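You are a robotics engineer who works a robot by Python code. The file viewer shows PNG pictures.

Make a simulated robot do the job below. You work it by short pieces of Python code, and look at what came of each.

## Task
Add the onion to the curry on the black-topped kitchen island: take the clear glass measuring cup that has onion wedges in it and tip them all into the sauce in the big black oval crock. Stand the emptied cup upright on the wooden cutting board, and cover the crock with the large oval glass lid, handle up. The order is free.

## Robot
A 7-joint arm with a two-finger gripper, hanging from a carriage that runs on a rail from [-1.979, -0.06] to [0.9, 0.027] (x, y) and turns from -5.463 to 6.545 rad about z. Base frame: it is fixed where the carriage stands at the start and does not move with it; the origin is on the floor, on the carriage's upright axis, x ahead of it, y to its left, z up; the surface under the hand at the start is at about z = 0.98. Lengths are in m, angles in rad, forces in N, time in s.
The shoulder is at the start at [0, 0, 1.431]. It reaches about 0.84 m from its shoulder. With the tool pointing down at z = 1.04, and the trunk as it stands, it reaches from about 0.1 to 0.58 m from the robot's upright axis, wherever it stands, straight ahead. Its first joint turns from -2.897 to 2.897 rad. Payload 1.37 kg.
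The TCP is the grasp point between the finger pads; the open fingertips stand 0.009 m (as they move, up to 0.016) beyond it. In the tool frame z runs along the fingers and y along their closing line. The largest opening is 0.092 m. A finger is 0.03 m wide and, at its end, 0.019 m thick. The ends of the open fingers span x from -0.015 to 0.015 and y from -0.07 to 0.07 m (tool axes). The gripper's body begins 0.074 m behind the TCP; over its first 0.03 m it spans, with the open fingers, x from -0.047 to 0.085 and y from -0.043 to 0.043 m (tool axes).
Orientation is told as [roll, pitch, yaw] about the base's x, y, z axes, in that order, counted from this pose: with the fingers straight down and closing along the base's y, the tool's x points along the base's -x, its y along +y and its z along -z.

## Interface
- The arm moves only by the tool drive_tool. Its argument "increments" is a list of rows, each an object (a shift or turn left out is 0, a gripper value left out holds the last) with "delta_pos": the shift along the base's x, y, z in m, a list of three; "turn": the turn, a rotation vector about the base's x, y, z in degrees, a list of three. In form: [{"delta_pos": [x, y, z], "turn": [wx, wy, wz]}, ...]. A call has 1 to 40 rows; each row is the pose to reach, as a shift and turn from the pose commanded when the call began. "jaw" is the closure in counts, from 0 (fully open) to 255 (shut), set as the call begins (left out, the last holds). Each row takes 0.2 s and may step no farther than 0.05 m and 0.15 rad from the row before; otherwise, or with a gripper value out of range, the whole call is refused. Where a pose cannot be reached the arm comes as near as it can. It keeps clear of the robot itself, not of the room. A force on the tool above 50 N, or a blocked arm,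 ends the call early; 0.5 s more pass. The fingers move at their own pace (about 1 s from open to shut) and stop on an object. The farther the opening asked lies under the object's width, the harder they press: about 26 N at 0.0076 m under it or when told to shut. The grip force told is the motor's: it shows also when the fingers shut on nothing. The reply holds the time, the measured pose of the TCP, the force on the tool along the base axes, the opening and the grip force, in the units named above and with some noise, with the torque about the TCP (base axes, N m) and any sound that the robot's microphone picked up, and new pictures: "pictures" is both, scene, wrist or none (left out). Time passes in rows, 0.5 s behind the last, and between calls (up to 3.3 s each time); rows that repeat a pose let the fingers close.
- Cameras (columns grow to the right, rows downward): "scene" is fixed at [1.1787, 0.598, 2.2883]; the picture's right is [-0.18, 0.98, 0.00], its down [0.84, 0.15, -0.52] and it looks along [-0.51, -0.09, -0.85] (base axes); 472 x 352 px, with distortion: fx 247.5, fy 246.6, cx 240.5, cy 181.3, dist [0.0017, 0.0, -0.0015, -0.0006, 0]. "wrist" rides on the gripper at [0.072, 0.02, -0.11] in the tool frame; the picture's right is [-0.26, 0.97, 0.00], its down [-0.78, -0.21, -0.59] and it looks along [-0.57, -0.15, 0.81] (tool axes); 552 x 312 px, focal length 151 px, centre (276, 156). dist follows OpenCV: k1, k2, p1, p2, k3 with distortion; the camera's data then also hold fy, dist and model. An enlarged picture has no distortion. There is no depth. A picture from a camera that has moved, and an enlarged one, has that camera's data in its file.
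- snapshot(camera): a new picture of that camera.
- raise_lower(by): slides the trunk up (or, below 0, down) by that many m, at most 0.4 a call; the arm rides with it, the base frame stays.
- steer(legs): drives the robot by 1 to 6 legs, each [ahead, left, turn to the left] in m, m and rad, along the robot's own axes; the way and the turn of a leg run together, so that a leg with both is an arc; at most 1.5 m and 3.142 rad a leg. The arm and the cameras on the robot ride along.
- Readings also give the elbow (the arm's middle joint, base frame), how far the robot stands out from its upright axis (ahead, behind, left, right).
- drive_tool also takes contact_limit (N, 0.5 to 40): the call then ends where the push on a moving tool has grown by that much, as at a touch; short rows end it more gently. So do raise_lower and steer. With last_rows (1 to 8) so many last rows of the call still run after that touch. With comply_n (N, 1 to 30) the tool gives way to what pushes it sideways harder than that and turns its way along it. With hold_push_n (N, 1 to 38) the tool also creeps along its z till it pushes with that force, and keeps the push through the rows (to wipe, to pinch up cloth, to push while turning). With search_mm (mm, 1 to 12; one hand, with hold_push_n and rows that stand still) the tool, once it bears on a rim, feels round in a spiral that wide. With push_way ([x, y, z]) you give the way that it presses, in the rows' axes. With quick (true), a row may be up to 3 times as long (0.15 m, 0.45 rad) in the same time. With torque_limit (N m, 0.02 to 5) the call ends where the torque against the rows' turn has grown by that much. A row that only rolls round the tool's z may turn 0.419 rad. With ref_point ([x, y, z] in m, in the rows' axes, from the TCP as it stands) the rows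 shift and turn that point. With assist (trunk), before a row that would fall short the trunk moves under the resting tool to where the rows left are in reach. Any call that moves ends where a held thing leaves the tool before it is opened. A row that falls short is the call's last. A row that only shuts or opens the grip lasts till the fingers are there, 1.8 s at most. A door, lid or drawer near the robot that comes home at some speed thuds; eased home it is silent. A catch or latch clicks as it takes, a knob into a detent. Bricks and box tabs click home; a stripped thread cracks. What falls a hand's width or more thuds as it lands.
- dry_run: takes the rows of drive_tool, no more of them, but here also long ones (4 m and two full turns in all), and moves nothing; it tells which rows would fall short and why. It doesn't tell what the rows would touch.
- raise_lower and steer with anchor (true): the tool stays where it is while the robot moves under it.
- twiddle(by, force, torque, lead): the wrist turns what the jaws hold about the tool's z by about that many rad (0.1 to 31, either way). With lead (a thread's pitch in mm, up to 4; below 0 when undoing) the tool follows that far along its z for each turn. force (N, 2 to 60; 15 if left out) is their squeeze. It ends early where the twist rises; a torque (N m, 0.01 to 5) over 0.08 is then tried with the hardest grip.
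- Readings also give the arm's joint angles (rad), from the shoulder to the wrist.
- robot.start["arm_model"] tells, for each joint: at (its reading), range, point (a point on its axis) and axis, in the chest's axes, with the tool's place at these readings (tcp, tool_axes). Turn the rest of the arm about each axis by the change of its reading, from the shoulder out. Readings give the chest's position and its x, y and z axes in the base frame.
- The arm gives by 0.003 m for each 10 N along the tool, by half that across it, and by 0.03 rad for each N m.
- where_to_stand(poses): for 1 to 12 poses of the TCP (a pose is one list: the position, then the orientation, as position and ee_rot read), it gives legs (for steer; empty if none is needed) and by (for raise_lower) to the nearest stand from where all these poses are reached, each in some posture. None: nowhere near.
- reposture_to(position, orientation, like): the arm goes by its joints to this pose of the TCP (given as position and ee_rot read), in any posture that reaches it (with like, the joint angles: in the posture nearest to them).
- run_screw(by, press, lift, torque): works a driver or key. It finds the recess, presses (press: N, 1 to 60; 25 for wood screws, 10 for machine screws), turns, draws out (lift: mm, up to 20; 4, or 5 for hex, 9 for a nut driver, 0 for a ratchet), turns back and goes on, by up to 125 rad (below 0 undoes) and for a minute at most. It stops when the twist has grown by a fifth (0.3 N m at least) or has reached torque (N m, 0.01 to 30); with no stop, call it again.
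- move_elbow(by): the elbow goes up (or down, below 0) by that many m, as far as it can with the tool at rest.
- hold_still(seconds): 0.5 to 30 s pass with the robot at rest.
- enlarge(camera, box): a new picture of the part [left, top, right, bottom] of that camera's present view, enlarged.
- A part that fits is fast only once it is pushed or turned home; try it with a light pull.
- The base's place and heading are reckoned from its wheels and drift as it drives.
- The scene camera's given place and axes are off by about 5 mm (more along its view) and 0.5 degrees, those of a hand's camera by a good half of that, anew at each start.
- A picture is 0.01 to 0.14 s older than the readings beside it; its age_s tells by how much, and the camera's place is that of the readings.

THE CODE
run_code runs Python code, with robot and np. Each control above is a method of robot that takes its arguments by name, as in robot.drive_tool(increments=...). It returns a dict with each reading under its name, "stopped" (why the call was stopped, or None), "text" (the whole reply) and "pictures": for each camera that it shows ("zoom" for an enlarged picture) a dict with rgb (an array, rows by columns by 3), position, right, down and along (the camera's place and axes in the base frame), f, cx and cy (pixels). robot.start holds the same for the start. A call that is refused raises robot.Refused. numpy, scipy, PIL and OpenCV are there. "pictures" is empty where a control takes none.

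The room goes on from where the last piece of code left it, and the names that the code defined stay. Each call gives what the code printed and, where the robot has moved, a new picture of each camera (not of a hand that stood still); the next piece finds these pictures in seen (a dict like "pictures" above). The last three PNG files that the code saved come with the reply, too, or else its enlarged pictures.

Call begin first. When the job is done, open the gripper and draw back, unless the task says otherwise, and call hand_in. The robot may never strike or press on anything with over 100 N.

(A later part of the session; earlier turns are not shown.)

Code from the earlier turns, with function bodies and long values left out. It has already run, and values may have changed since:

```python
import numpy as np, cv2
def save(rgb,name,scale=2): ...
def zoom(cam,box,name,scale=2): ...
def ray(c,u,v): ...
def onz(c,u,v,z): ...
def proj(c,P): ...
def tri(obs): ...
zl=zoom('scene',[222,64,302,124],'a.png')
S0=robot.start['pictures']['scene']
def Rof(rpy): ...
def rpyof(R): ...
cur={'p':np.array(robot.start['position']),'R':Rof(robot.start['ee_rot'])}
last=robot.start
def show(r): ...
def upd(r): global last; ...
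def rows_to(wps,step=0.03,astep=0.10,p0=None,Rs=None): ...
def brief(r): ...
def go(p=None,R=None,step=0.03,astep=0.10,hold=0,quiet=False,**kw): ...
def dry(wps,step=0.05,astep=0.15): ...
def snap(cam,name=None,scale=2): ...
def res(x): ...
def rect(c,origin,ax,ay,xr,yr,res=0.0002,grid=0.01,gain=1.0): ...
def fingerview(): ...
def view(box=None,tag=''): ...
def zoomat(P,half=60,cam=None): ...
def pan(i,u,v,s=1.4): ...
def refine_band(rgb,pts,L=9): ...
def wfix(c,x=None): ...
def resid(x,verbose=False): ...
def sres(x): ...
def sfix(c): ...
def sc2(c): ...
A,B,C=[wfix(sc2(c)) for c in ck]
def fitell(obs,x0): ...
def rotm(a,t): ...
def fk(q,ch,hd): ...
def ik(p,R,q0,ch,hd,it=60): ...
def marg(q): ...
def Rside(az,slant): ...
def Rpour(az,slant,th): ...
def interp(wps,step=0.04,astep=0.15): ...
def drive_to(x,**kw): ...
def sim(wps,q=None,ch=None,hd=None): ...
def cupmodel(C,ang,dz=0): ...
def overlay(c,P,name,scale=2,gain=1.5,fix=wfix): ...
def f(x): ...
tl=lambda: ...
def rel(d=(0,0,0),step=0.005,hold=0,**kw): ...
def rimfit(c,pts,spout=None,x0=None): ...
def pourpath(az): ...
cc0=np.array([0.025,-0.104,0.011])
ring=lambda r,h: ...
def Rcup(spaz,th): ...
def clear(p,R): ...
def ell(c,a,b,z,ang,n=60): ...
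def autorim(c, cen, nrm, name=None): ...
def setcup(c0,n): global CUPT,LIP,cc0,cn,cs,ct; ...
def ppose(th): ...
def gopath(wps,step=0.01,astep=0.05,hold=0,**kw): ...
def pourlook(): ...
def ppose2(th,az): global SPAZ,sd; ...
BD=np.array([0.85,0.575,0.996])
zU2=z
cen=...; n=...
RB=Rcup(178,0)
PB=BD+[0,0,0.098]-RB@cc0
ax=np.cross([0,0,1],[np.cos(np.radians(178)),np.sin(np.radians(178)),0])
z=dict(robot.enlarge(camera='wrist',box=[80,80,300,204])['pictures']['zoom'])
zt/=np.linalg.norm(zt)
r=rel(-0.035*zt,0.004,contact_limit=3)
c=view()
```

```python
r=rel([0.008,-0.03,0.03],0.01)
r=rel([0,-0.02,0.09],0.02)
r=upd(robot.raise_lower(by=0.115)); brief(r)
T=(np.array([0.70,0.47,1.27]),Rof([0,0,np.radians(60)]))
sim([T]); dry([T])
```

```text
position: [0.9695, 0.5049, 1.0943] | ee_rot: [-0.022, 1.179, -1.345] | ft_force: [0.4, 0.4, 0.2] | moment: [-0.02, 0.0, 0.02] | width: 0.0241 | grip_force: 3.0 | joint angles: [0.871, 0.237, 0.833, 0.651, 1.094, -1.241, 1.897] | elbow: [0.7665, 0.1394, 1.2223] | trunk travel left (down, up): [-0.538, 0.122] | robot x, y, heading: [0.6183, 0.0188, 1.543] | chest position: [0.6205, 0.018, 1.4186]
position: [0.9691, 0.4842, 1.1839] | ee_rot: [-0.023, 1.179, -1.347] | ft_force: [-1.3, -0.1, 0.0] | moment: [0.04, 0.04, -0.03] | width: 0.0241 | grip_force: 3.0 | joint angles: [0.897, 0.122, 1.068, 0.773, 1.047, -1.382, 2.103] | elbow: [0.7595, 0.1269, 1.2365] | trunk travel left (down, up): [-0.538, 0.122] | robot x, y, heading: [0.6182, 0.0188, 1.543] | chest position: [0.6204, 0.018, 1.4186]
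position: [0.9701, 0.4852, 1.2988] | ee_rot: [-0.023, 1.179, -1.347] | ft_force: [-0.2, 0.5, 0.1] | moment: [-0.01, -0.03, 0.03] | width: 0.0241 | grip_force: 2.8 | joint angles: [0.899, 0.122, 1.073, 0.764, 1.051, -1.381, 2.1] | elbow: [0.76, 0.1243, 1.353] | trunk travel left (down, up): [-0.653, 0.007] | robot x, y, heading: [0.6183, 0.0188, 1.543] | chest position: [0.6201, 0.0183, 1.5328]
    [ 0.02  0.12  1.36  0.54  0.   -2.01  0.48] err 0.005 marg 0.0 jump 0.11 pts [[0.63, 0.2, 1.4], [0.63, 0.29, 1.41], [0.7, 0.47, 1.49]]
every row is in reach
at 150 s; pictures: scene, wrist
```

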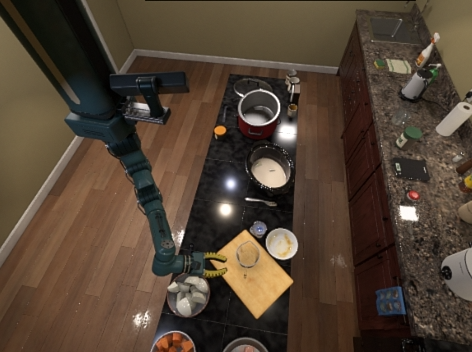

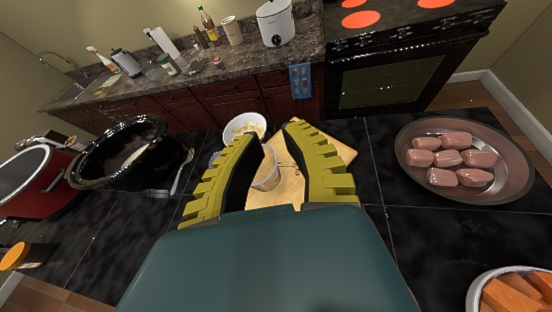

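```python
r=go(*T,astep=0.10,jaw=0)
r=drive_to(0.33)
for p in ([0.3325,0.61,1.17],[0.3325,0.61,1.25]):
  for zc_ in (1.42,1.48,1.54):
    q,e=ik(np.array(p),Rof([0,0,np.radians(26)]),last['joint angles'],[0.33,0.01,zc_],1.545); print(p,zc_,q.round(2),round(e,4))
ck2=[]
for p,yaw in [([0.34,0.57,1.27],100),([0.37,0.57,1.27],170),([0.28,0.56,1.27],20)]:
    r=go(p,Rof([0,0,np.radians(yaw)]),astep=0.12,quiet=True); print(r['stopped'],r['position'],r['ee_rot'],r['joint angles'])
    c=view(); z=zoomat([0.3325,0.61,1.11],150,c); ck2.append((c,z))
for i,n in enumerate('abc'):
    im=(255*(ck2[i][1]['rgb']/255.)**(1/1.6)).astype(np.uint8); save(im,n+'.png',2)
```

```text
position: [0.6983, 0.468, 1.2678] | ee_rot: [-0.01, 0.005, 1.044] | ft_force: [0.0, 0.3, -0.4] | moment: [0.01, 0.0, 0.01] | width: 0.0922 | grip_force: 0.1 | joint angles: [0.012, 0.089, 1.419, 0.45, -0.009, -1.965, 0.487] | elbow: [0.6262, 0.19, 1.4128] | trunk travel left (down, up): [-0.653, 0.007] | robot x, y, heading: [0.6183, 0.0188, 1.543] | chest position: [0.6203, 0.0178, 1.5442]
position: [0.4116, 0.4608, 1.2728] | ee_rot: [-0.007, 0.001, 1.041] | ft_force: [0.2, -0.1, -0.3] | moment: [0.0, 0.01, 0.0] | width: 0.0922 | grip_force: 0.1 | joint angles: [0.014, 0.093, 1.422, 0.45, -0.005, -1.972, 0.489] | elbow: [0.3394, 0.1838, 1.4142] | trunk travel left (down, up): [-0.662, -0.002] | robot x, y, heading: [0.3294, 0.0074, 1.548] | chest position: [0.3313, 0.0112, 1.5427]
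[0.3325, 0.61, 1.17] 1.42 [-0.12  1.2   0.14  0.45  0.   -1.79  1.21] 0.0
[0.3325, 0.61, 1.17] 1.48 [-0.12  1.2   0.03  0.43  0.   -1.66  1.21] 0.0
[0.3325, 0.61, 1.17] 1.54 [-0.12  1.4  -0.26  0.25 -0.   -1.39  1.21] 0.0058
[0.3325, 0.61, 1.25] 1.42 [-0.12  1.36  0.14  0.41  0.   -1.91  1.21] 0.0
[0.3325, 0.61, 1.25] 1.48 [-0.12  1.23  0.16  0.45  0.   -1.83  1.21] 0.0
[0.3325, 0.61, 1.25] 1.54 [-0.12  1.19  0.08  0.45  0.   -1.71  1.21] 0.0
None [0.3401, 0.5706, 1.268] [-0.001, -0.002, 1.745] [-0.12, 0.787, 0.826, 0.169, 0.0, -1.78, -0.082]
None [0.371, 0.5687, 1.2727] [0.006, 0.003, 2.97] [-0.065, 0.806, 0.817, 0.197, 0.0, -1.827, -1.361]
None [0.2798, 0.5592, 1.2697] [-0.009, 0.0, 0.347] [-0.23, 0.749, 0.852, 0.262, -0.003, -1.868, 1.426]
at 170 s; pictures: scene, wrist, a.png, b.png, c.png
```

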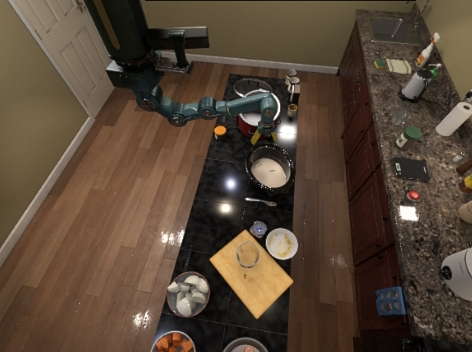

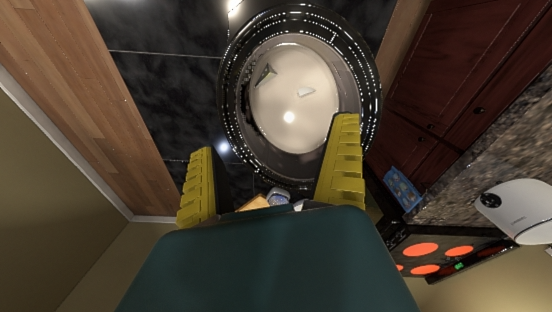

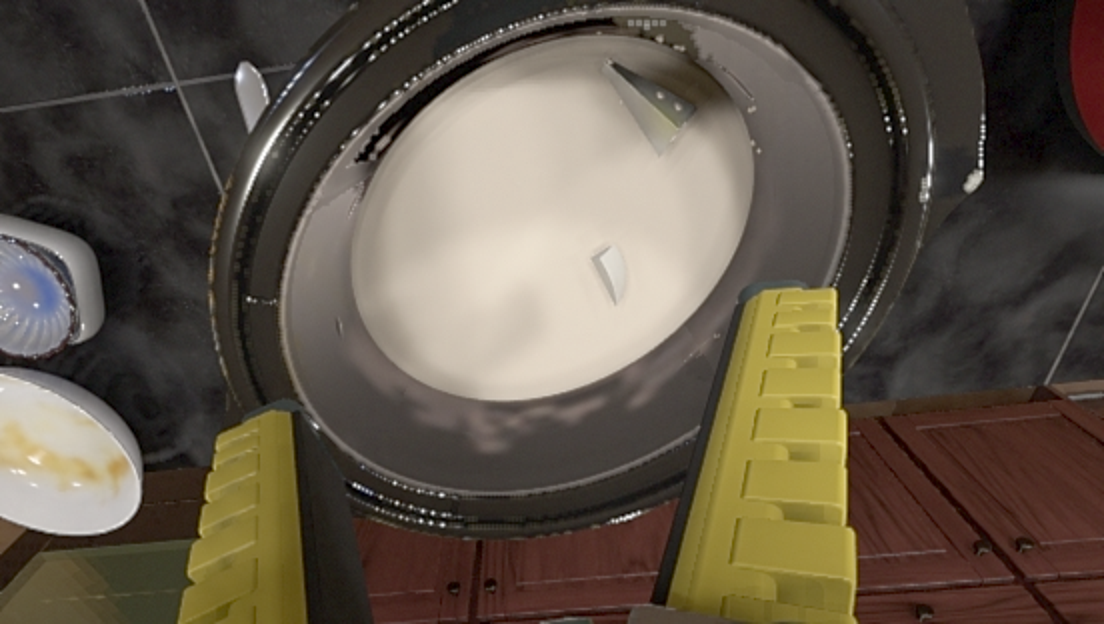

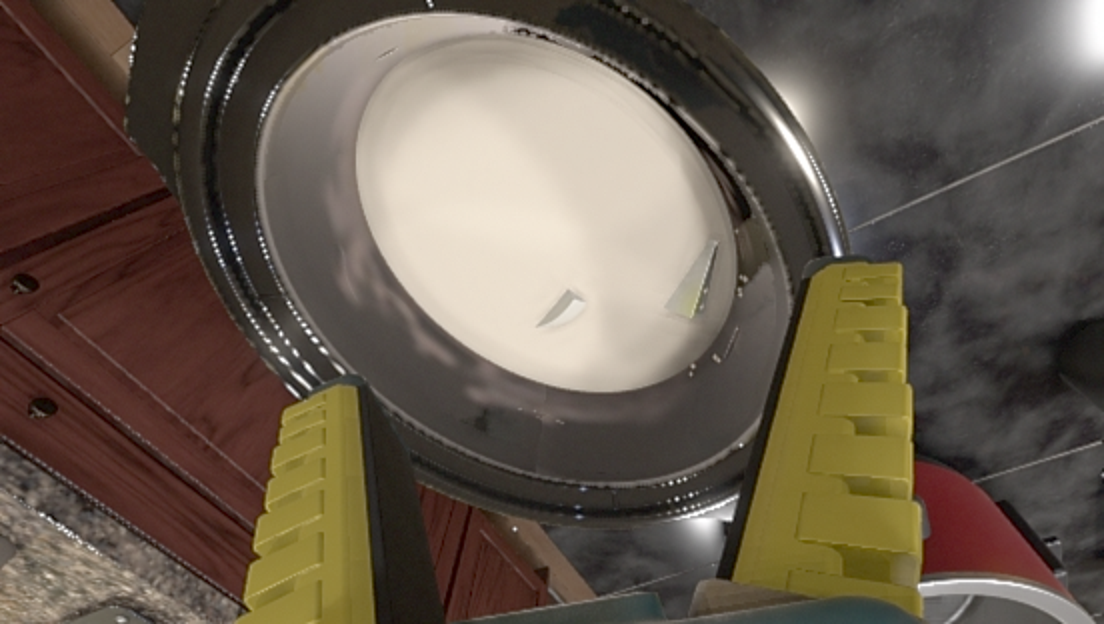

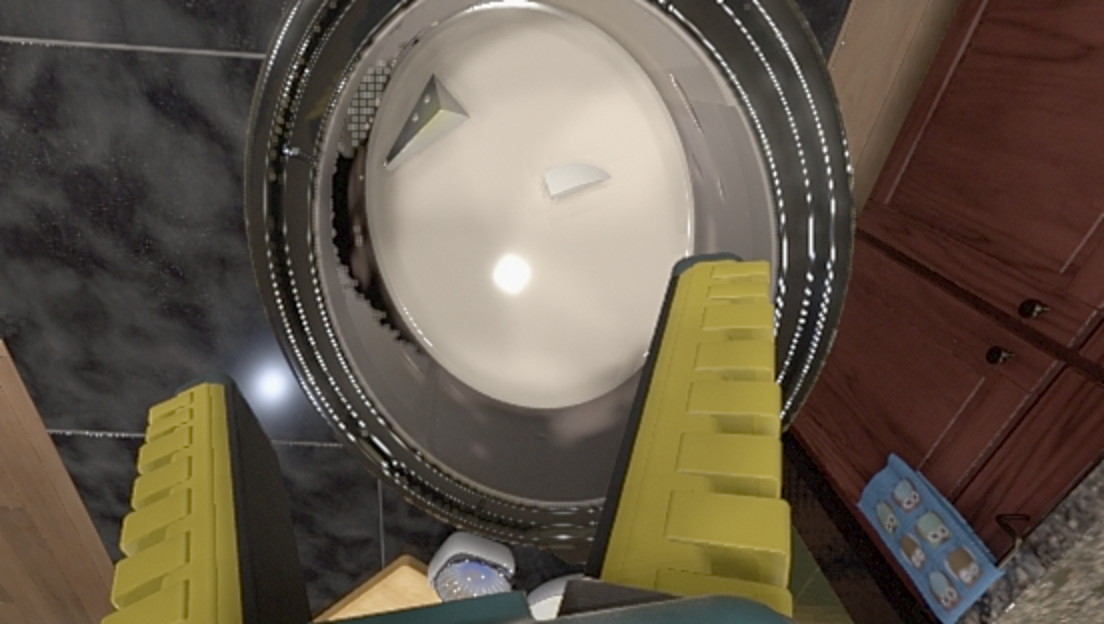

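```python
A2,B2,C2=[wfix(sc2(z)) for c,z in ck2]
inn2=[(A2,[(620,8),(520,20),(420,75),(345,150),(295,225),(279,300),(293,380),(380,470),(480,497),(570,484),(670,448),(836,280),(852,190),(835,105),(780,45),(700,12)]),
(B2,[(440,12),(360,28),(295,72),(262,130),(257,200),(280,280),(320,340),(430,435),(510,472),(600,487),(680,478),(735,452),(790,280),(760,210),(700,130),(620,62),(530,24)]),
(C2,[(395,15),(345,80),(318,160),(315,250),(340,355),(395,440),(470,490),(550,507),(600,502),(775,215),(757,130),(720,60),(665,8)])]
out2=[(A2,[(209,290),(222,195),(270,100),(340,15),(225,380),(400,528),(500,539),(600,528),(670,505),(890,310),(928,215),(933,130),(915,60)]),(B2,[(175,150),(195,230),(250,345),(480,507),(600,526),(700,518),(848,240),(815,160),(765,75),(700,10)]),(C2,[(246,200),(255,90),(290,5),(265,300),(320,420),(420,510),(540,548),(795,420),(840,310),(855,210),(835,90),(800,10)])]
x0=[0.33,0.61,1.11,0.14,0.11,0.46]
s1=fitell(inn2,x0); s2=fitell(out2,x0)
print('cooker rim',tri([(A,928,400),(sfix(S0),258,124)]))
ck_=[(A,[(1100,305),(1020,335),(950,375),(928,410),(960,441),(1040,447)]),(sfix(zl),[(440,305),(330,332),(235,410),(203,520),(235,630),(560,333),(640,410),(672,510),(645,610)])]
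s=fitell(ck_,[-0.03,0.54,1.17,0.13,0.13,0.1])
r=go([0.33,0.40,1.26],Rof([0,0,np.radians(90)]),astep=0.12)
```

```text
[0.3326 0.6103 1.1124 0.1466 0.1126] 25.2 rms 0.0013
[0.3333 0.6109 1.1233 0.1742 0.1409] 25.3 rms 0.0013
cooker rim (array([0.10804943, 0.51497871, 1.1900152 ]), [0.019914691068728806, 0.019914691068728764])
[-0.1033  0.4804  1.1496  0.1749  0.1316] 3.1 rms 0.0014
position: [0.3198, 0.4295, 1.2594] | ee_rot: [0.006, -0.004, 1.358] | ft_force: [0.4, -0.9, 0.2] | moment: [-0.03, 0.01, -0.01] | width: 0.0922 | grip_force: 0.0 | joint angles: [-0.195, -0.152, 1.496, 0.677, 0.003, -2.016, 0.384] | elbow: [0.3067, 0.1462, 1.3875] | out of reach, approached as far as the arm can: row 10 (row 10: joint 3, 6 at its end (1 is at the shoulder); short by 0.015 m and 0.105 rad) | trunk travel left (down, up): [-0.636, 0.024] | robot x, y, heading: [0.3315, 0.0095, 1.545] | chest position: [0.3299, 0.0091, 1.5428]
at 172 s; pictures: scene, wrist
```

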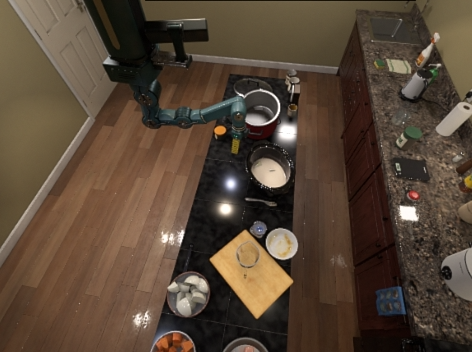

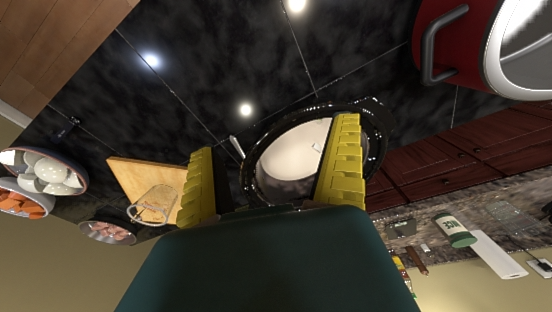

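```python
CK=np.array([0.333,0.6105,0]); CA=np.radians(25.3)
ZL=sfix(zl)
print(onz(ZL,311,230,1.005),onz(ZL,422,257,1.005))
lid_s=[(140,265),(160,222),(220,185),(300,167),(400,172),(490,200),(560,245),(592,305),(150,310),(190,350),(245,380)]
P=np.array([onz(ZL,u,v,0.984) for u,v in lid_s]); print(P.round(3))
r=go([0.32,0.46,1.275],Rof([0,0,np.radians(80)]),astep=0.12,quiet=True)
r=drive_to(-0.45)
c=view(); L0=c; save((255*(c['rgb']/255.)**(1/1.5)).astype(np.uint8),'a.png',2)
```

```text
[-0.52205146  0.33995344  1.005     ] [-0.5078529   0.41936583  1.005     ]
[[-0.491  0.226  0.984]
 [-0.539  0.23   0.984]
 [-0.587  0.264  0.984]
 [-0.617  0.316  0.984]
 [-0.625  0.387  0.984]
 [-0.606  0.454  0.984]
 [-0.566  0.509  0.984]
 [-0.507  0.539  0.984]
 [-0.445  0.242  0.984]
 [-0.41   0.277  0.984]
 [-0.387  0.319  0.984]]
position: [-0.4566, 0.4354, 1.2749] | ee_rot: [-0.005, 0.006, 1.394] | ft_force: [-0.1, -1.0, -0.1] | moment: [0.01, -0.05, -0.01] | width: 0.0922 | grip_force: 0.0 | joint angles: [-0.187, 0.056, 1.419, 0.524, -0.005, -2.007, 0.333] | elbow: [-0.4737, 0.1524, 1.4066] | trunk travel left (down, up): [-0.662, -0.002] | robot x, y, heading: [-0.4455, -0.0157, 1.54] | chest position: [-0.4468, -0.0143, 1.5437]
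at 178 s; pictures: scene, wrist, a.png
```

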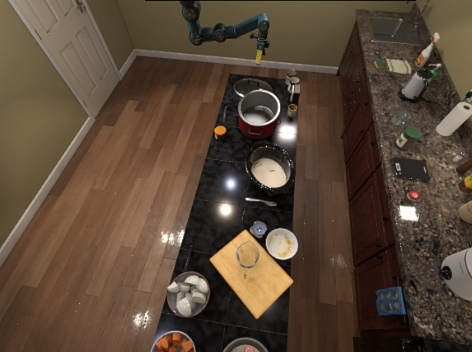

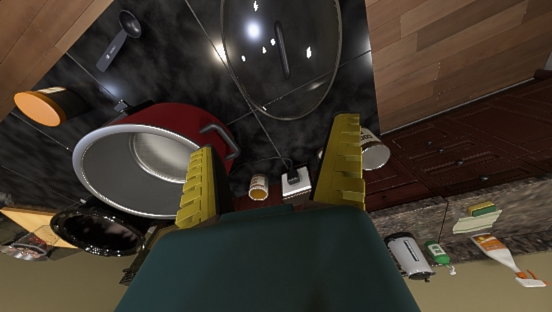

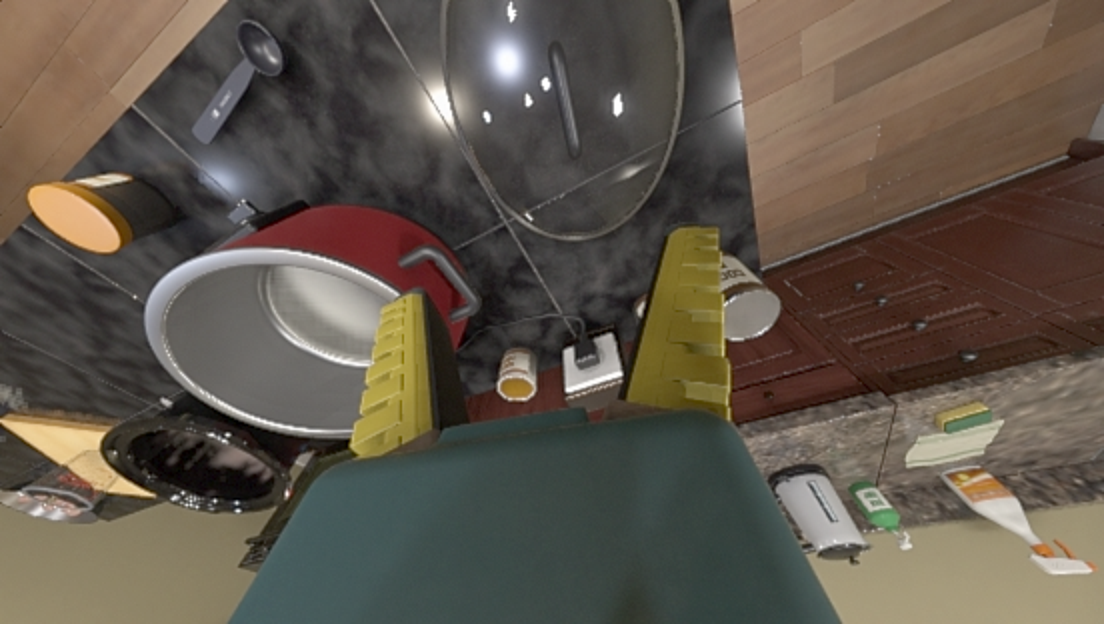

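```python
ld=[]
for p,yaw in [([-0.50,0.36,1.19],85),([-0.48,0.385,1.17],175),([-0.53,0.385,1.17],0)]:
    r=go(p,Rof([0,0,np.radians(yaw)]),astep=0.12,quiet=True); print(r['stopped'],r['position'],r['ee_rot'],r['joint angles'])
    c=view(); ld.append((c,dict(robot.enlarge(camera='wrist',box=[90,0,470,215])['pictures']['zoom'],tp=c['tp'],tR=c['tR'])))
for i,n in enumerate('abc'):
    im=(255*(ld[i][1]['rgb']/255.)**(1/1.6)).astype(np.uint8); save(im,n+'.png',2)
```

```text
None [-0.502, 0.3608, 1.1925] [-0.002, -0.003, 1.487] [-0.335, -0.461, 1.552, 0.808, -0.005, -1.899, 0.391]
None [-0.4786, 0.3859, 1.1707] [0.003, -0.002, 3.05] [-0.255, -0.316, 1.428, 0.73, 0.003, -1.845, -1.25]
None [-0.5307, 0.3858, 1.1698] [-0.002, 0.002, 0.001] [-0.379, -0.271, 1.363, 0.747, 0.003, -1.841, 1.922]
at 191 s; pictures: scene, wrist, a.png, b.png, c.png
```

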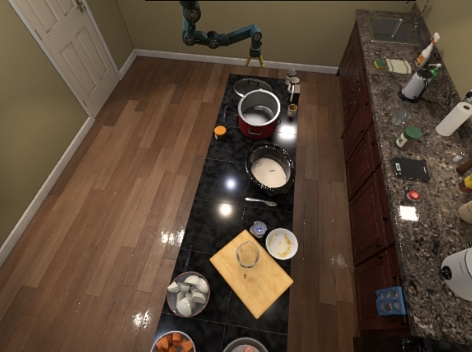

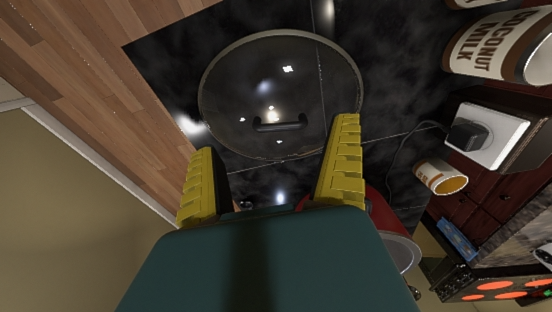

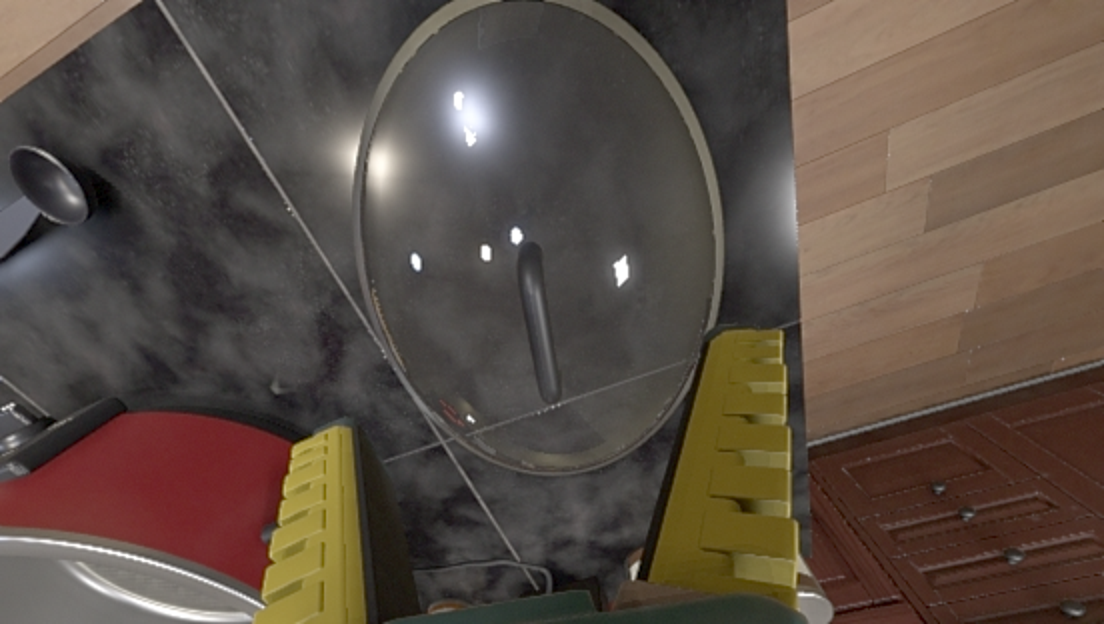

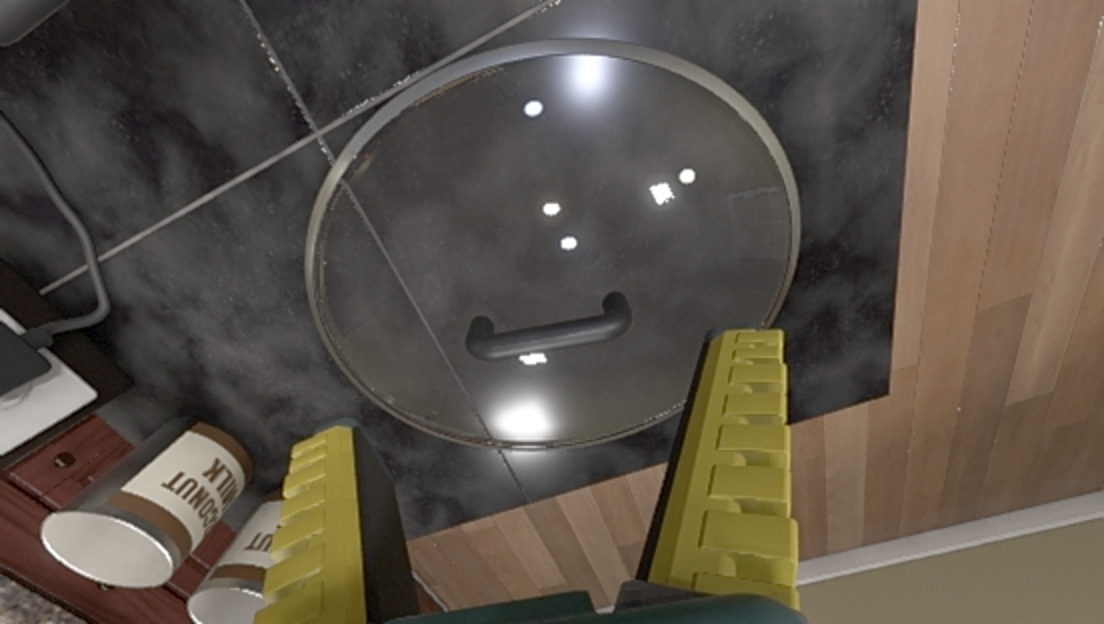

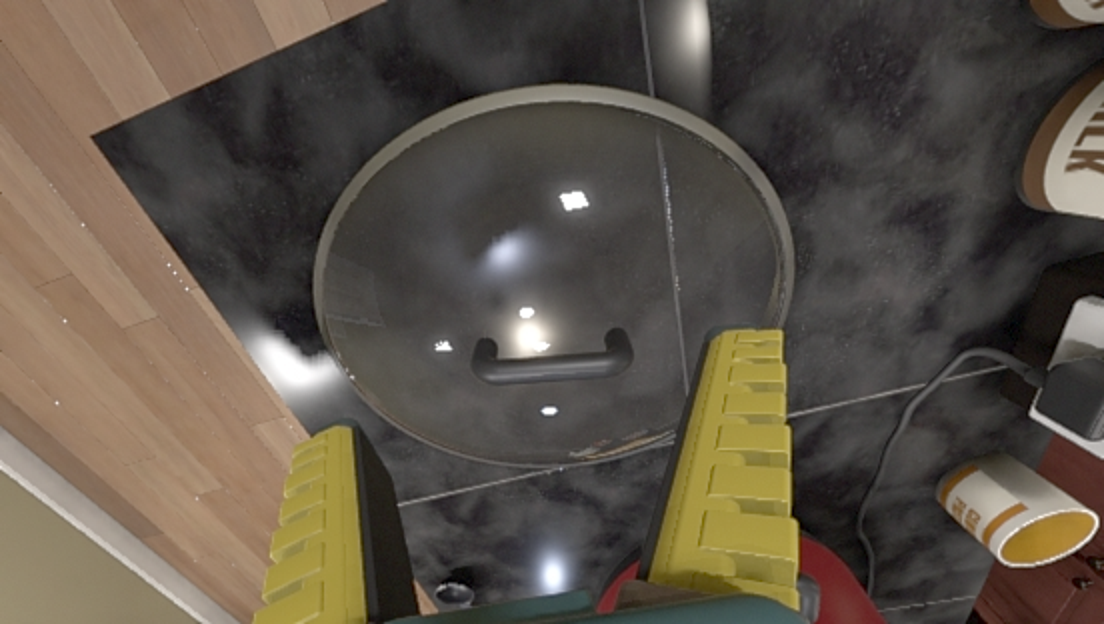

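```python
LA,LB,LC=[wfix(sc2(z)) for c,z in ld]
lo=[(LA,[(450,3),(395,60),(362,140),(353,220),(368,310),(405,385),(470,452),(555,476),(630,455),(690,385),(720,300),(723,220),(700,120),(660,50),(605,3)]),
(LB,[(580,38),(480,50),(390,103),(330,175),(305,260),(322,345),(375,405),(450,440),(530,450),(620,437),(680,410),(785,295),(801,225),(780,145),(725,82),(660,50)]),
(LC,[(565,84),(470,99),(385,148),(330,215),(313,290),(335,360),(390,422),(460,457),(540,467),(630,457),(790,305),(793,245),(765,175),(710,122),(640,93)])]
sl=fitell(lo,[-0.5,0.38,0.985,0.16,0.125,1.4])
e1=tri([(LA,530,255),(LB,619,321),(LC,485,369)]); e2=tri([(LA,550,392),(LB,481,346),(LC,620,361)]); print(e1,e2)
d=e2[0]-e1[0]; print(np.degrees(np.arctan2(d[1],d[0])),np.linalg.norm(d),(e1[0]+e2[0])/2)
print('feet',tri([(LB,614,303),(LC,486,350)]),tri([(LB,482,327),(LC,617,339)]))
print('grout',tri([(LA,446,440),(LB,316,132)]),'corner',tri([(LB,889,394),(LC,91,136)]))
print('bar width',np.linalg.norm(onz(LA,527,320,1.04)-onz(LA,551,316,1.04)))
```

```text
[-0.4962  0.3849  0.9842  0.1601  0.1252] 79.5 rms 0.001
(array([-0.50356616,  0.34427741,  1.04434574]), [0.00455107178666748, 0.0022653288303047573, 0.003527766296757814]) (array([-0.48900857,  0.42136506,  1.04975201]), [0.0011523766542506655, 0.00044999854911421076, 0.0011009427017531278])
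79.30594109814741 0.07863622966881058 [-0.49628736  0.38282123  1.04704887]
feet (array([-0.50250703,  0.34500727,  1.02089664]), [0.00024982552459172885, 0.00024982552459173145]) (array([-0.48870279,  0.4243409 ,  1.0200131 ]), [0.0002502313841048465, 0.00025023138410497304])
grout (array([-0.36584989,  0.48099394,  0.96075178]), [0.00017229169465657175, 0.00017229169465659736]) corner (array([-0.6629148 ,  0.15900318,  0.97503874]), [0.0007130011241341218, 0.0007130011241342535])
bar width 0.01460790854995732
at 191 s; pictures: none, as the robot has not moved
```

```python
LCEN=np.array([-0.4960,0.3847,0]); LANG=np.radians(79.6)
L0s=wfix(sc2(L0))
ck_=[(A,[(1100,305),(1020,335),(950,375),(928,410),(960,441),(1040,447)]),(sfix(zl),[(440,305),(330,332),(235,410),(203,520),(235,630),(560,333),(640,410),(672,510),(645,610)]),(L0s,[(270,253),(200,263),(160,295),(155,340),(190,392),(260,425),(340,436),(340,268)])]
s=fitell(ck_,[-0.1,0.48,1.15,0.17,0.13,0.05])
for y,z_ in [(0.45,1.28),(0.48,1.30),(0.50,1.32),(0.52,1.34)]:
    q,e=ik(np.array([-0.47,y,z_]),Rof([0,0,1.0]),last['joint angles'],last['chest position'],1.54); print(y,z_,q.round(2),round(e,4))
RLd=Rof([0,0,LANG])
r=go(LCEN+[0,0,1.14],RLd,astep=0.12,jaw=130,quiet=True)
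r=go(LCEN+[0,0,1.085],RLd,step=0.01,contact_limit=5)
c=view(); LP=c
def lidmodel(C,ang,dz=0):
    e=np.array([np.cos(ang),np.sin(ang),0])
    return np.vstack([ell(C,0.1601,0.1252,0.9842+dz,ang),[C*[1,1,0]+e*s+[0,0,1.047+dz] for s in np.linspace(-0.04,0.04,9)]])
overlay(c,lidmodel(LCEN,LANG),'a.png')
z=zoomat(LCEN+[0,0,1.047],70,c); overlay(z,np.vstack([lidmodel(LCEN,LANG)]),'b.png')
print(cur['R'].T@(LCEN+[0,0,1.047]-cur['p']))
```

```text
[-0.117   0.4803  1.1416  0.1711  0.1337] 4.0 rms 0.0035
0.45 1.28 [-0.21  0.15  1.34  0.53  0.   -2.01  0.75] 0.0054
0.48 1.3 [-0.2   0.37  1.2   0.45  0.   -2.01  0.74] 0.0038
0.5 1.32 [-0.19  0.53  1.1   0.39  0.   -2.01  0.73] 0.0039
0.52 1.34 [-0.19  0.7   0.96  0.36  0.   -2.01  0.73] 0.0037
position: [-0.4968, 0.386, 1.0859] | ee_rot: [0.003, 0.001, 1.386] | ft_force: [0.7, 0.0, 0.2] | moment: [-0.01, 0.0, 0.02] | width: 0.0454 | grip_force: 2.1 | joint angles: [-0.298, -0.271, 1.192, 0.719, 0.005, -1.639, 0.457] | elbow: [-0.4746, 0.0893, 1.3236] | trunk travel left (down, up): [-0.659, 0.001] | robot x, y, heading: [-0.4457, -0.0157, 1.54] | chest position: [-0.448, -0.0131, 1.5397]
[ 0.00099125 -0.00108319  0.03859409]
at 197 s; pictures: scene, wrist, a.png, b.png
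```

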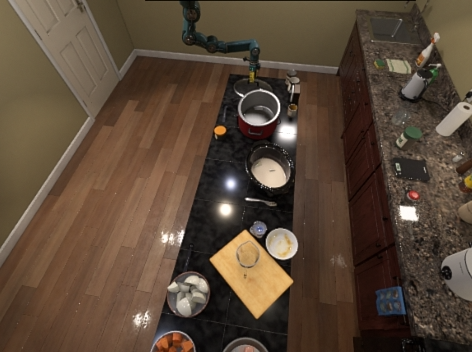

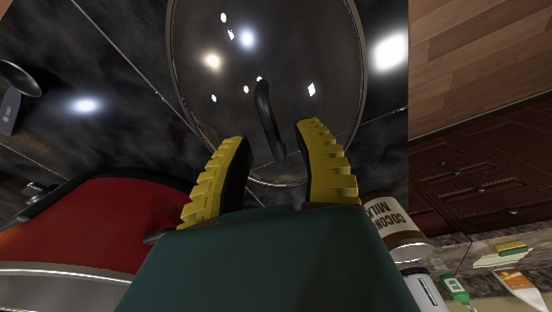

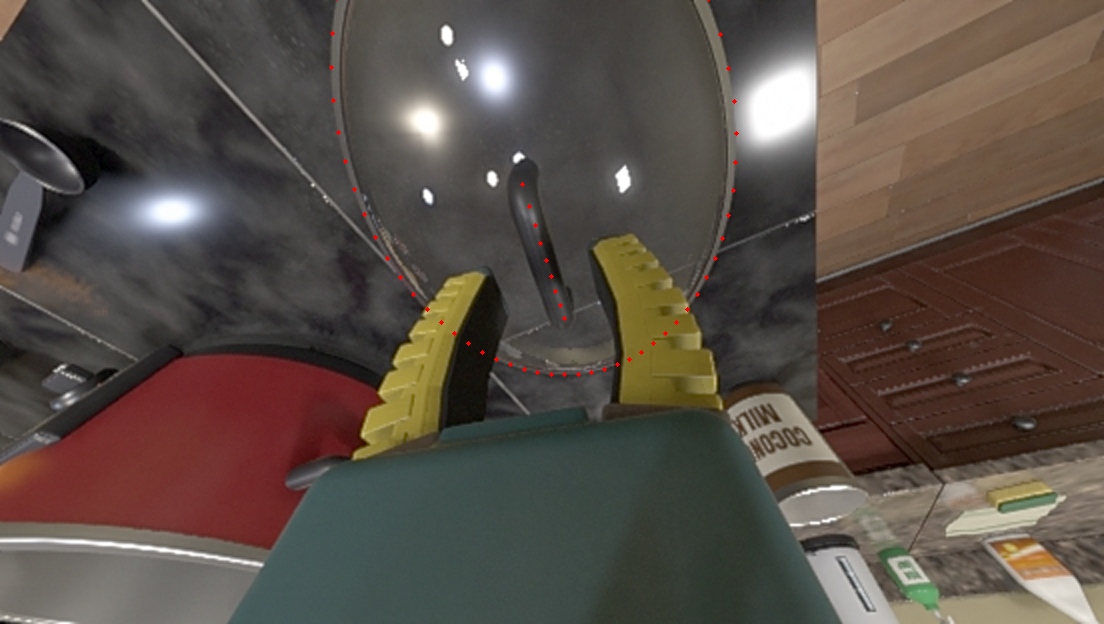

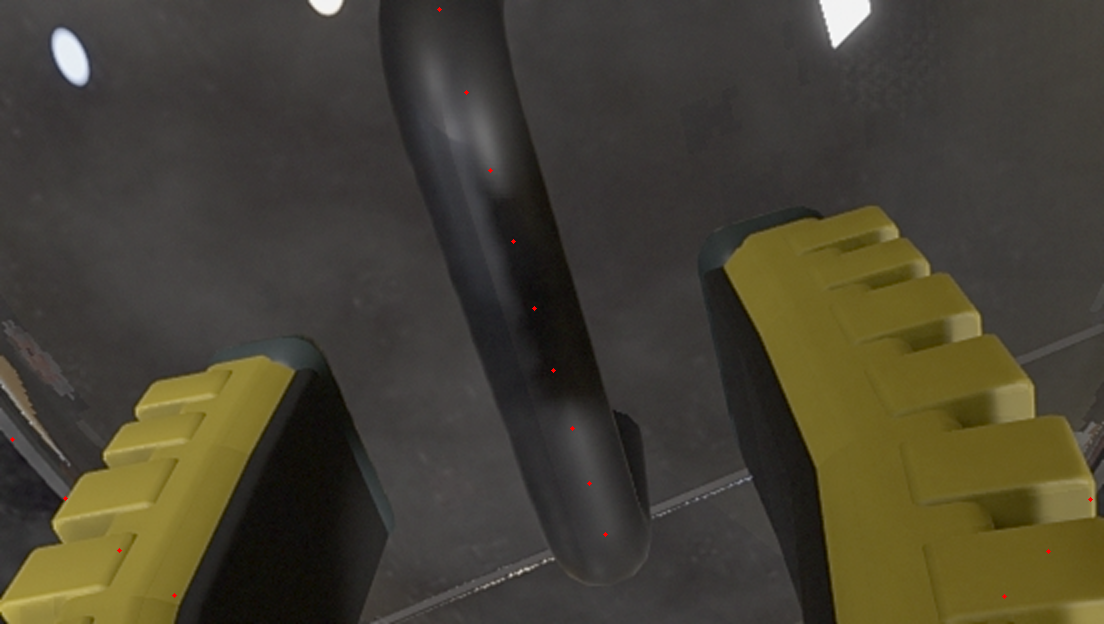

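```python
r=go(LCEN+[0.0003,0,1.047],RLd,step=0.005,contact_limit=4)
c=view(); LG0=c
r=upd(robot.drive_tool(increments=[{'delta_pos':[0,0,0]}]*7,jaw=255)); brief(r)
c=view(); LG1=c
overlay(c,lidmodel(LCEN,LANG),'a.png')
z=zoomat(LCEN+[0,0,1.047],90,c); overlay(z,np.vstack([lidmodel(LCEN,LANG)]),'b.png')
print(cur['R'].T@(LCEN+[0,0,1.047]-cur['p']))
```

```text
position: [-0.496, 0.3852, 1.0473] | ee_rot: [-0.004, 0.005, 1.391] | ft_force: [-0.7, 0.2, 0.6] | moment: [0.04, 0.0, 0.0] | width: 0.0454 | grip_force: 2.4 | joint angles: [-0.298, -0.223, 1.096, 0.665, 0.0, -1.545, 0.45] | elbow: [-0.4765, 0.0944, 1.3174] | trunk travel left (down, up): [-0.659, 0.001] | robot x, y, heading: [-0.4457, -0.0157, 1.54] | chest position: [-0.448, -0.0132, 1.5397]
position: [-0.496, 0.3835, 1.0465] | ee_rot: [-0.004, 0.006, 1.39] | ft_force: [-0.3, 0.0, -3.2] | mean force: [-0.38, 0.18, -0.12] | moment: [0.01, 0.01, 0.03] | width: 0.0022 | grip_force: 21.5 | joint angles: [-0.3, -0.222, 1.093, 0.663, 0.0, -1.541, 0.452] | elbow: [-0.4767, 0.0924, 1.3122] | trunk travel left (down, up): [-0.659, 0.001] | robot x, y, heading: [-0.4457, -0.0157, 1.54] | chest position: [-0.448, -0.0133, 1.5396]
[-9.99992160e-04  8.12321587e-05 -4.04248705e-04]
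at 203 s; pictures: scene, wrist, a.png, b.png
```

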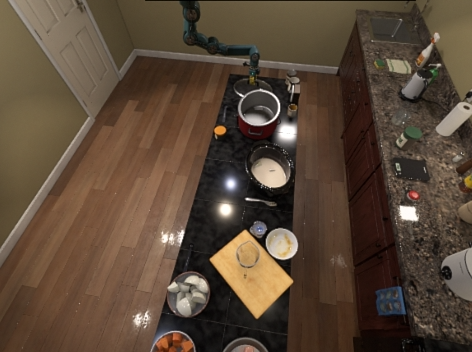

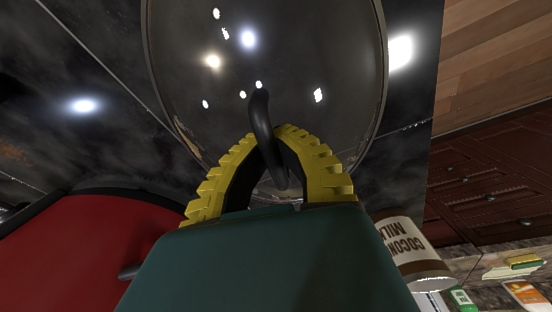

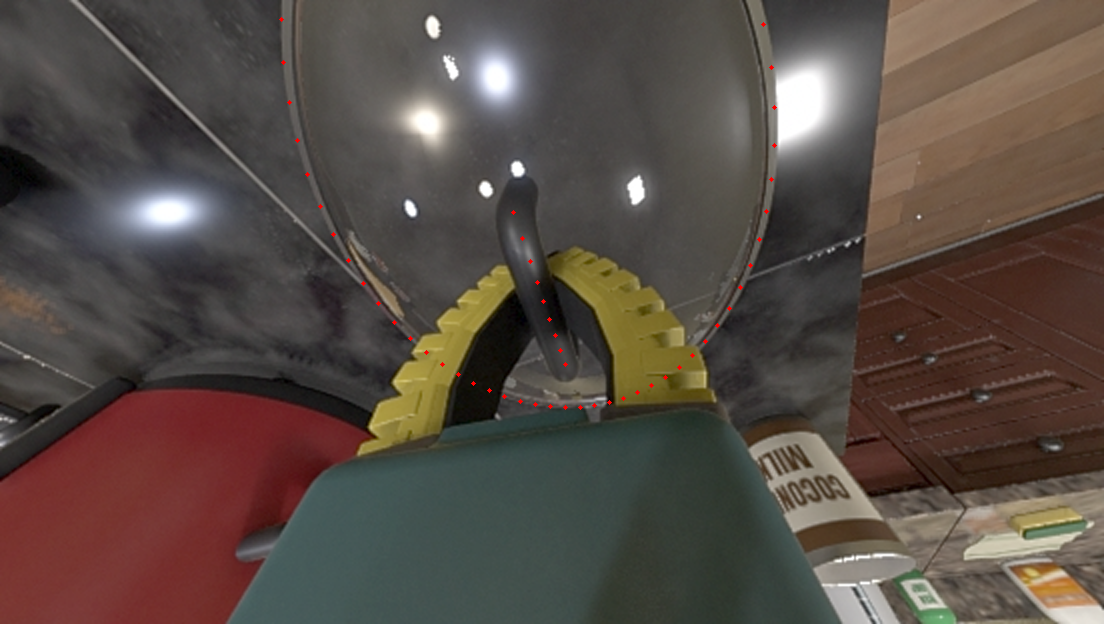

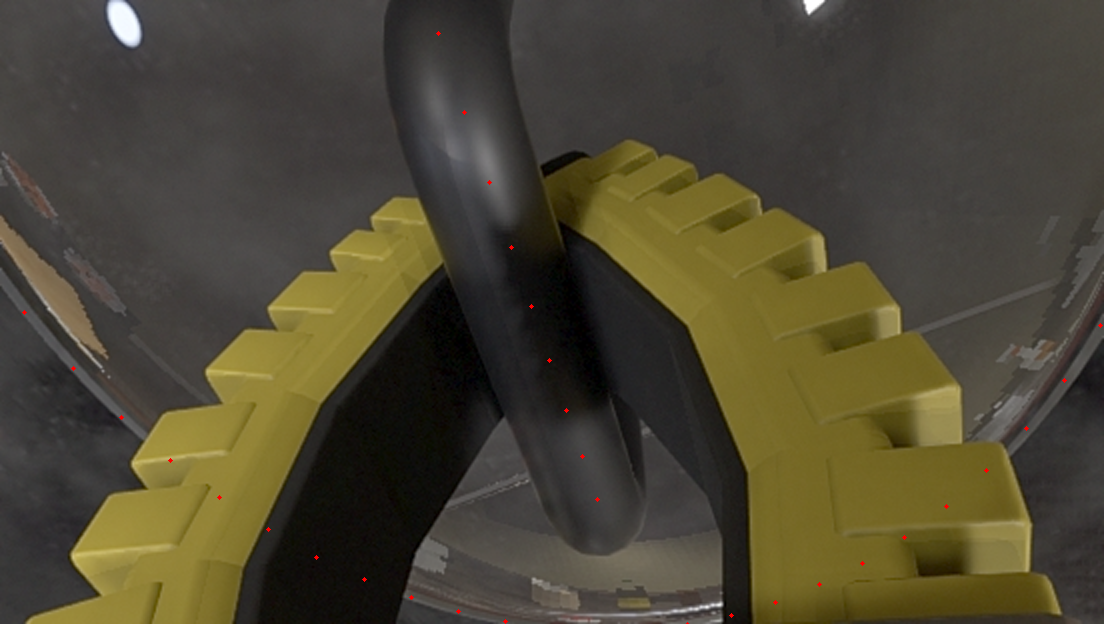

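```python
r=rel([0,0,0.03],0.003,hold=5)
r=upd(robot.hold_still(seconds=1.5)); brief(r)
c=view(); LG2=c
dz=cur['p'][2]-LG1['tp'][2]
overlay(c,lidmodel(LCEN,LANG,dz),'a.png')
zs=zoom('scene',[222,60,302,120],'b.png')
```

```text
position: [-0.4955, 0.3852, 1.076] | ee_rot: [-0.003, 0.004, 1.389] | ft_force: [0.2, -0.4, -7.7] | mean force: [0.14, 0.09, -8.03] | moment: [0.02, 0.01, -0.01] | width: 0.0015 | grip_force: 21.7 | joint angles: [-0.298, -0.253, 1.161, 0.709, 0.0, -1.621, 0.452] | elbow: [-0.4742, 0.0912, 1.3221] | trunk travel left (down, up): [-0.659, 0.001] | robot x, y, heading: [-0.4457, -0.0157, 1.54] | chest position: [-0.448, -0.0134, 1.5397]
position: [-0.4954, 0.3851, 1.0761] | ee_rot: [-0.003, 0.004, 1.389] | ft_force: [-0.3, -0.5, -7.8] | mean force: [0.06, 0.01, -8.25] | moment: [-0.04, 0.0, 0.01] | width: 0.0015 | grip_force: 21.6 | joint angles: [-0.298, -0.255, 1.161, 0.709, 0.0, -1.621, 0.452] | elbow: [-0.4742, 0.0912, 1.3221] | trunk travel left (down, up): [-0.659, 0.001] | robot x, y, heading: [-0.4457, -0.0157, 1.54] | chest position: [-0.448, -0.0134, 1.5397]
at 208 s; pictures: scene, wrist, a.png, b.png
```

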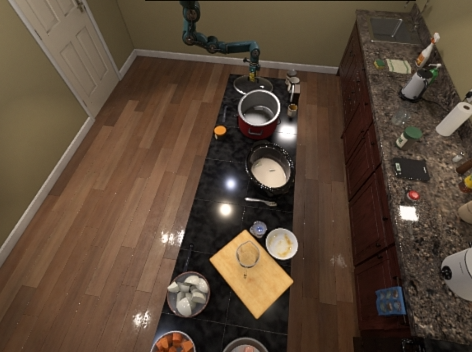

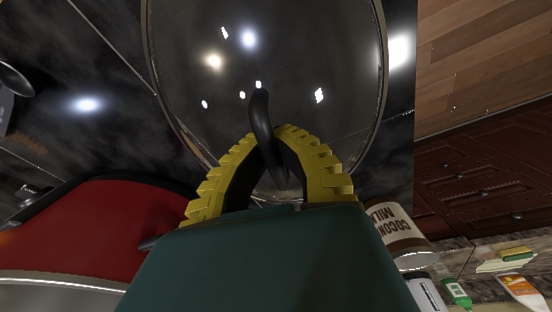

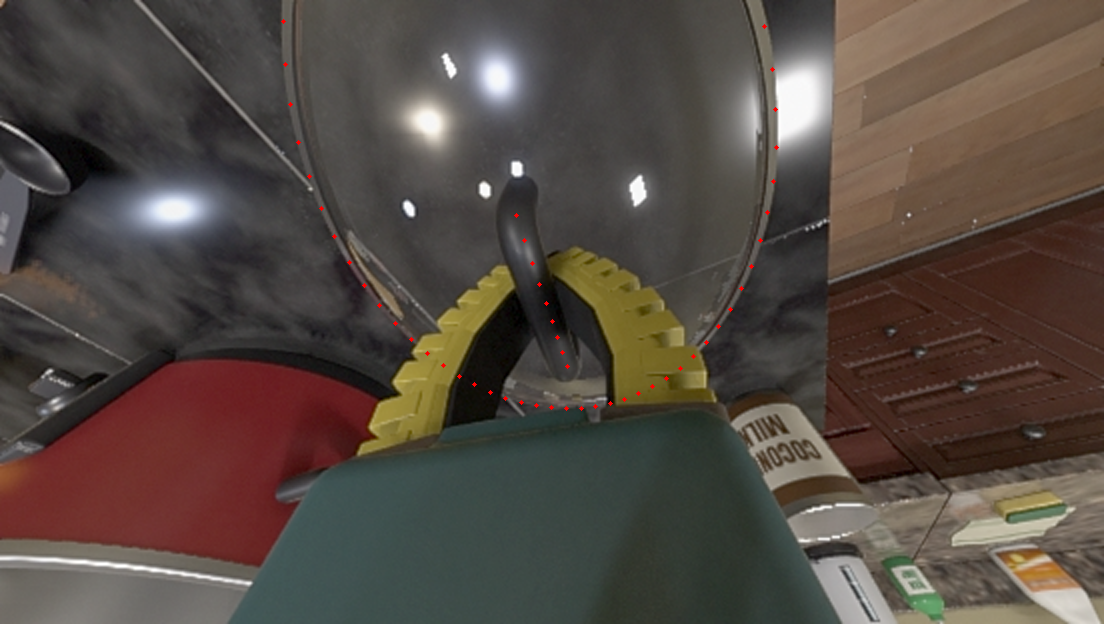

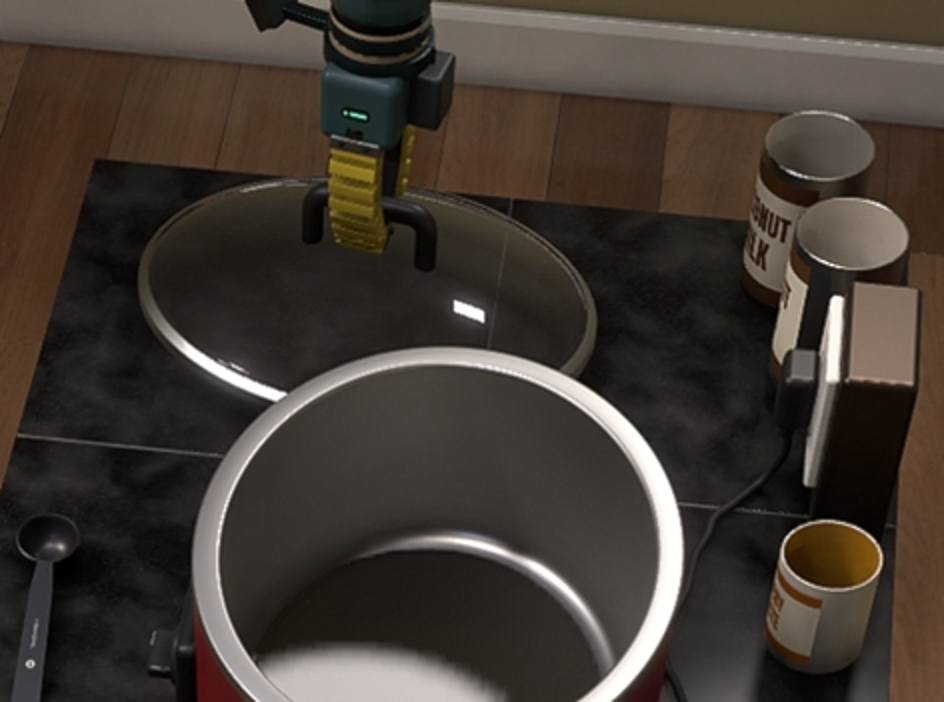

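```python
r=go([-0.496,0.386,1.20],RLd,step=0.012)
RK=Rof([0,0,CA+(1.39-LANG)])
r=gopath([([-0.495,0.44,1.25],RLd),([-0.49,0.51,1.31],RK)],step=0.008,astep=0.035)
c=view(); LG3=c
LT=(lidmodel(LCEN,LANG)-LG1['tp'])@LG1['tR']
overlay(c,cur['p']+LT@cur['R'].T,'a.png')
```

```text
position: [-0.4953, 0.3839, 1.1999] | ee_rot: [-0.001, 0.001, 1.39] | ft_force: [0.3, 0.0, -8.3] | moment: [0.01, 0.03, -0.04] | width: 0.0015 | grip_force: 21.2 | joint angles: [-0.298, -0.291, 1.393, 0.822, -0.002, -1.925, 0.45] | elbow: [-0.4768, 0.0928, 1.3522] | trunk travel left (down, up): [-0.659, 0.001] | robot x, y, heading: [-0.4457, -0.0157, 1.54] | chest position: [-0.4473, -0.0141, 1.5438]
position: [-0.4919, 0.5114, 1.3109] | ee_rot: [0.001, 0.0, 0.443] | ft_force: [-0.4, 0.1, -8.0] | moment: [0.02, 0.03, 0.03] | width: 0.0015 | grip_force: 21.3 | joint angles: [-0.225, 0.614, 1.096, 0.222, 0.0, -1.932, 1.325] | elbow: [-0.4964, 0.2236, 1.4636] | trunk travel left (down, up): [-0.659, 0.001] | robot x, y, heading: [-0.4457, -0.0157, 1.54] | chest position: [-0.4483, -0.0137, 1.5353]
at 220 s; pictures: scene, wrist, a.png
```

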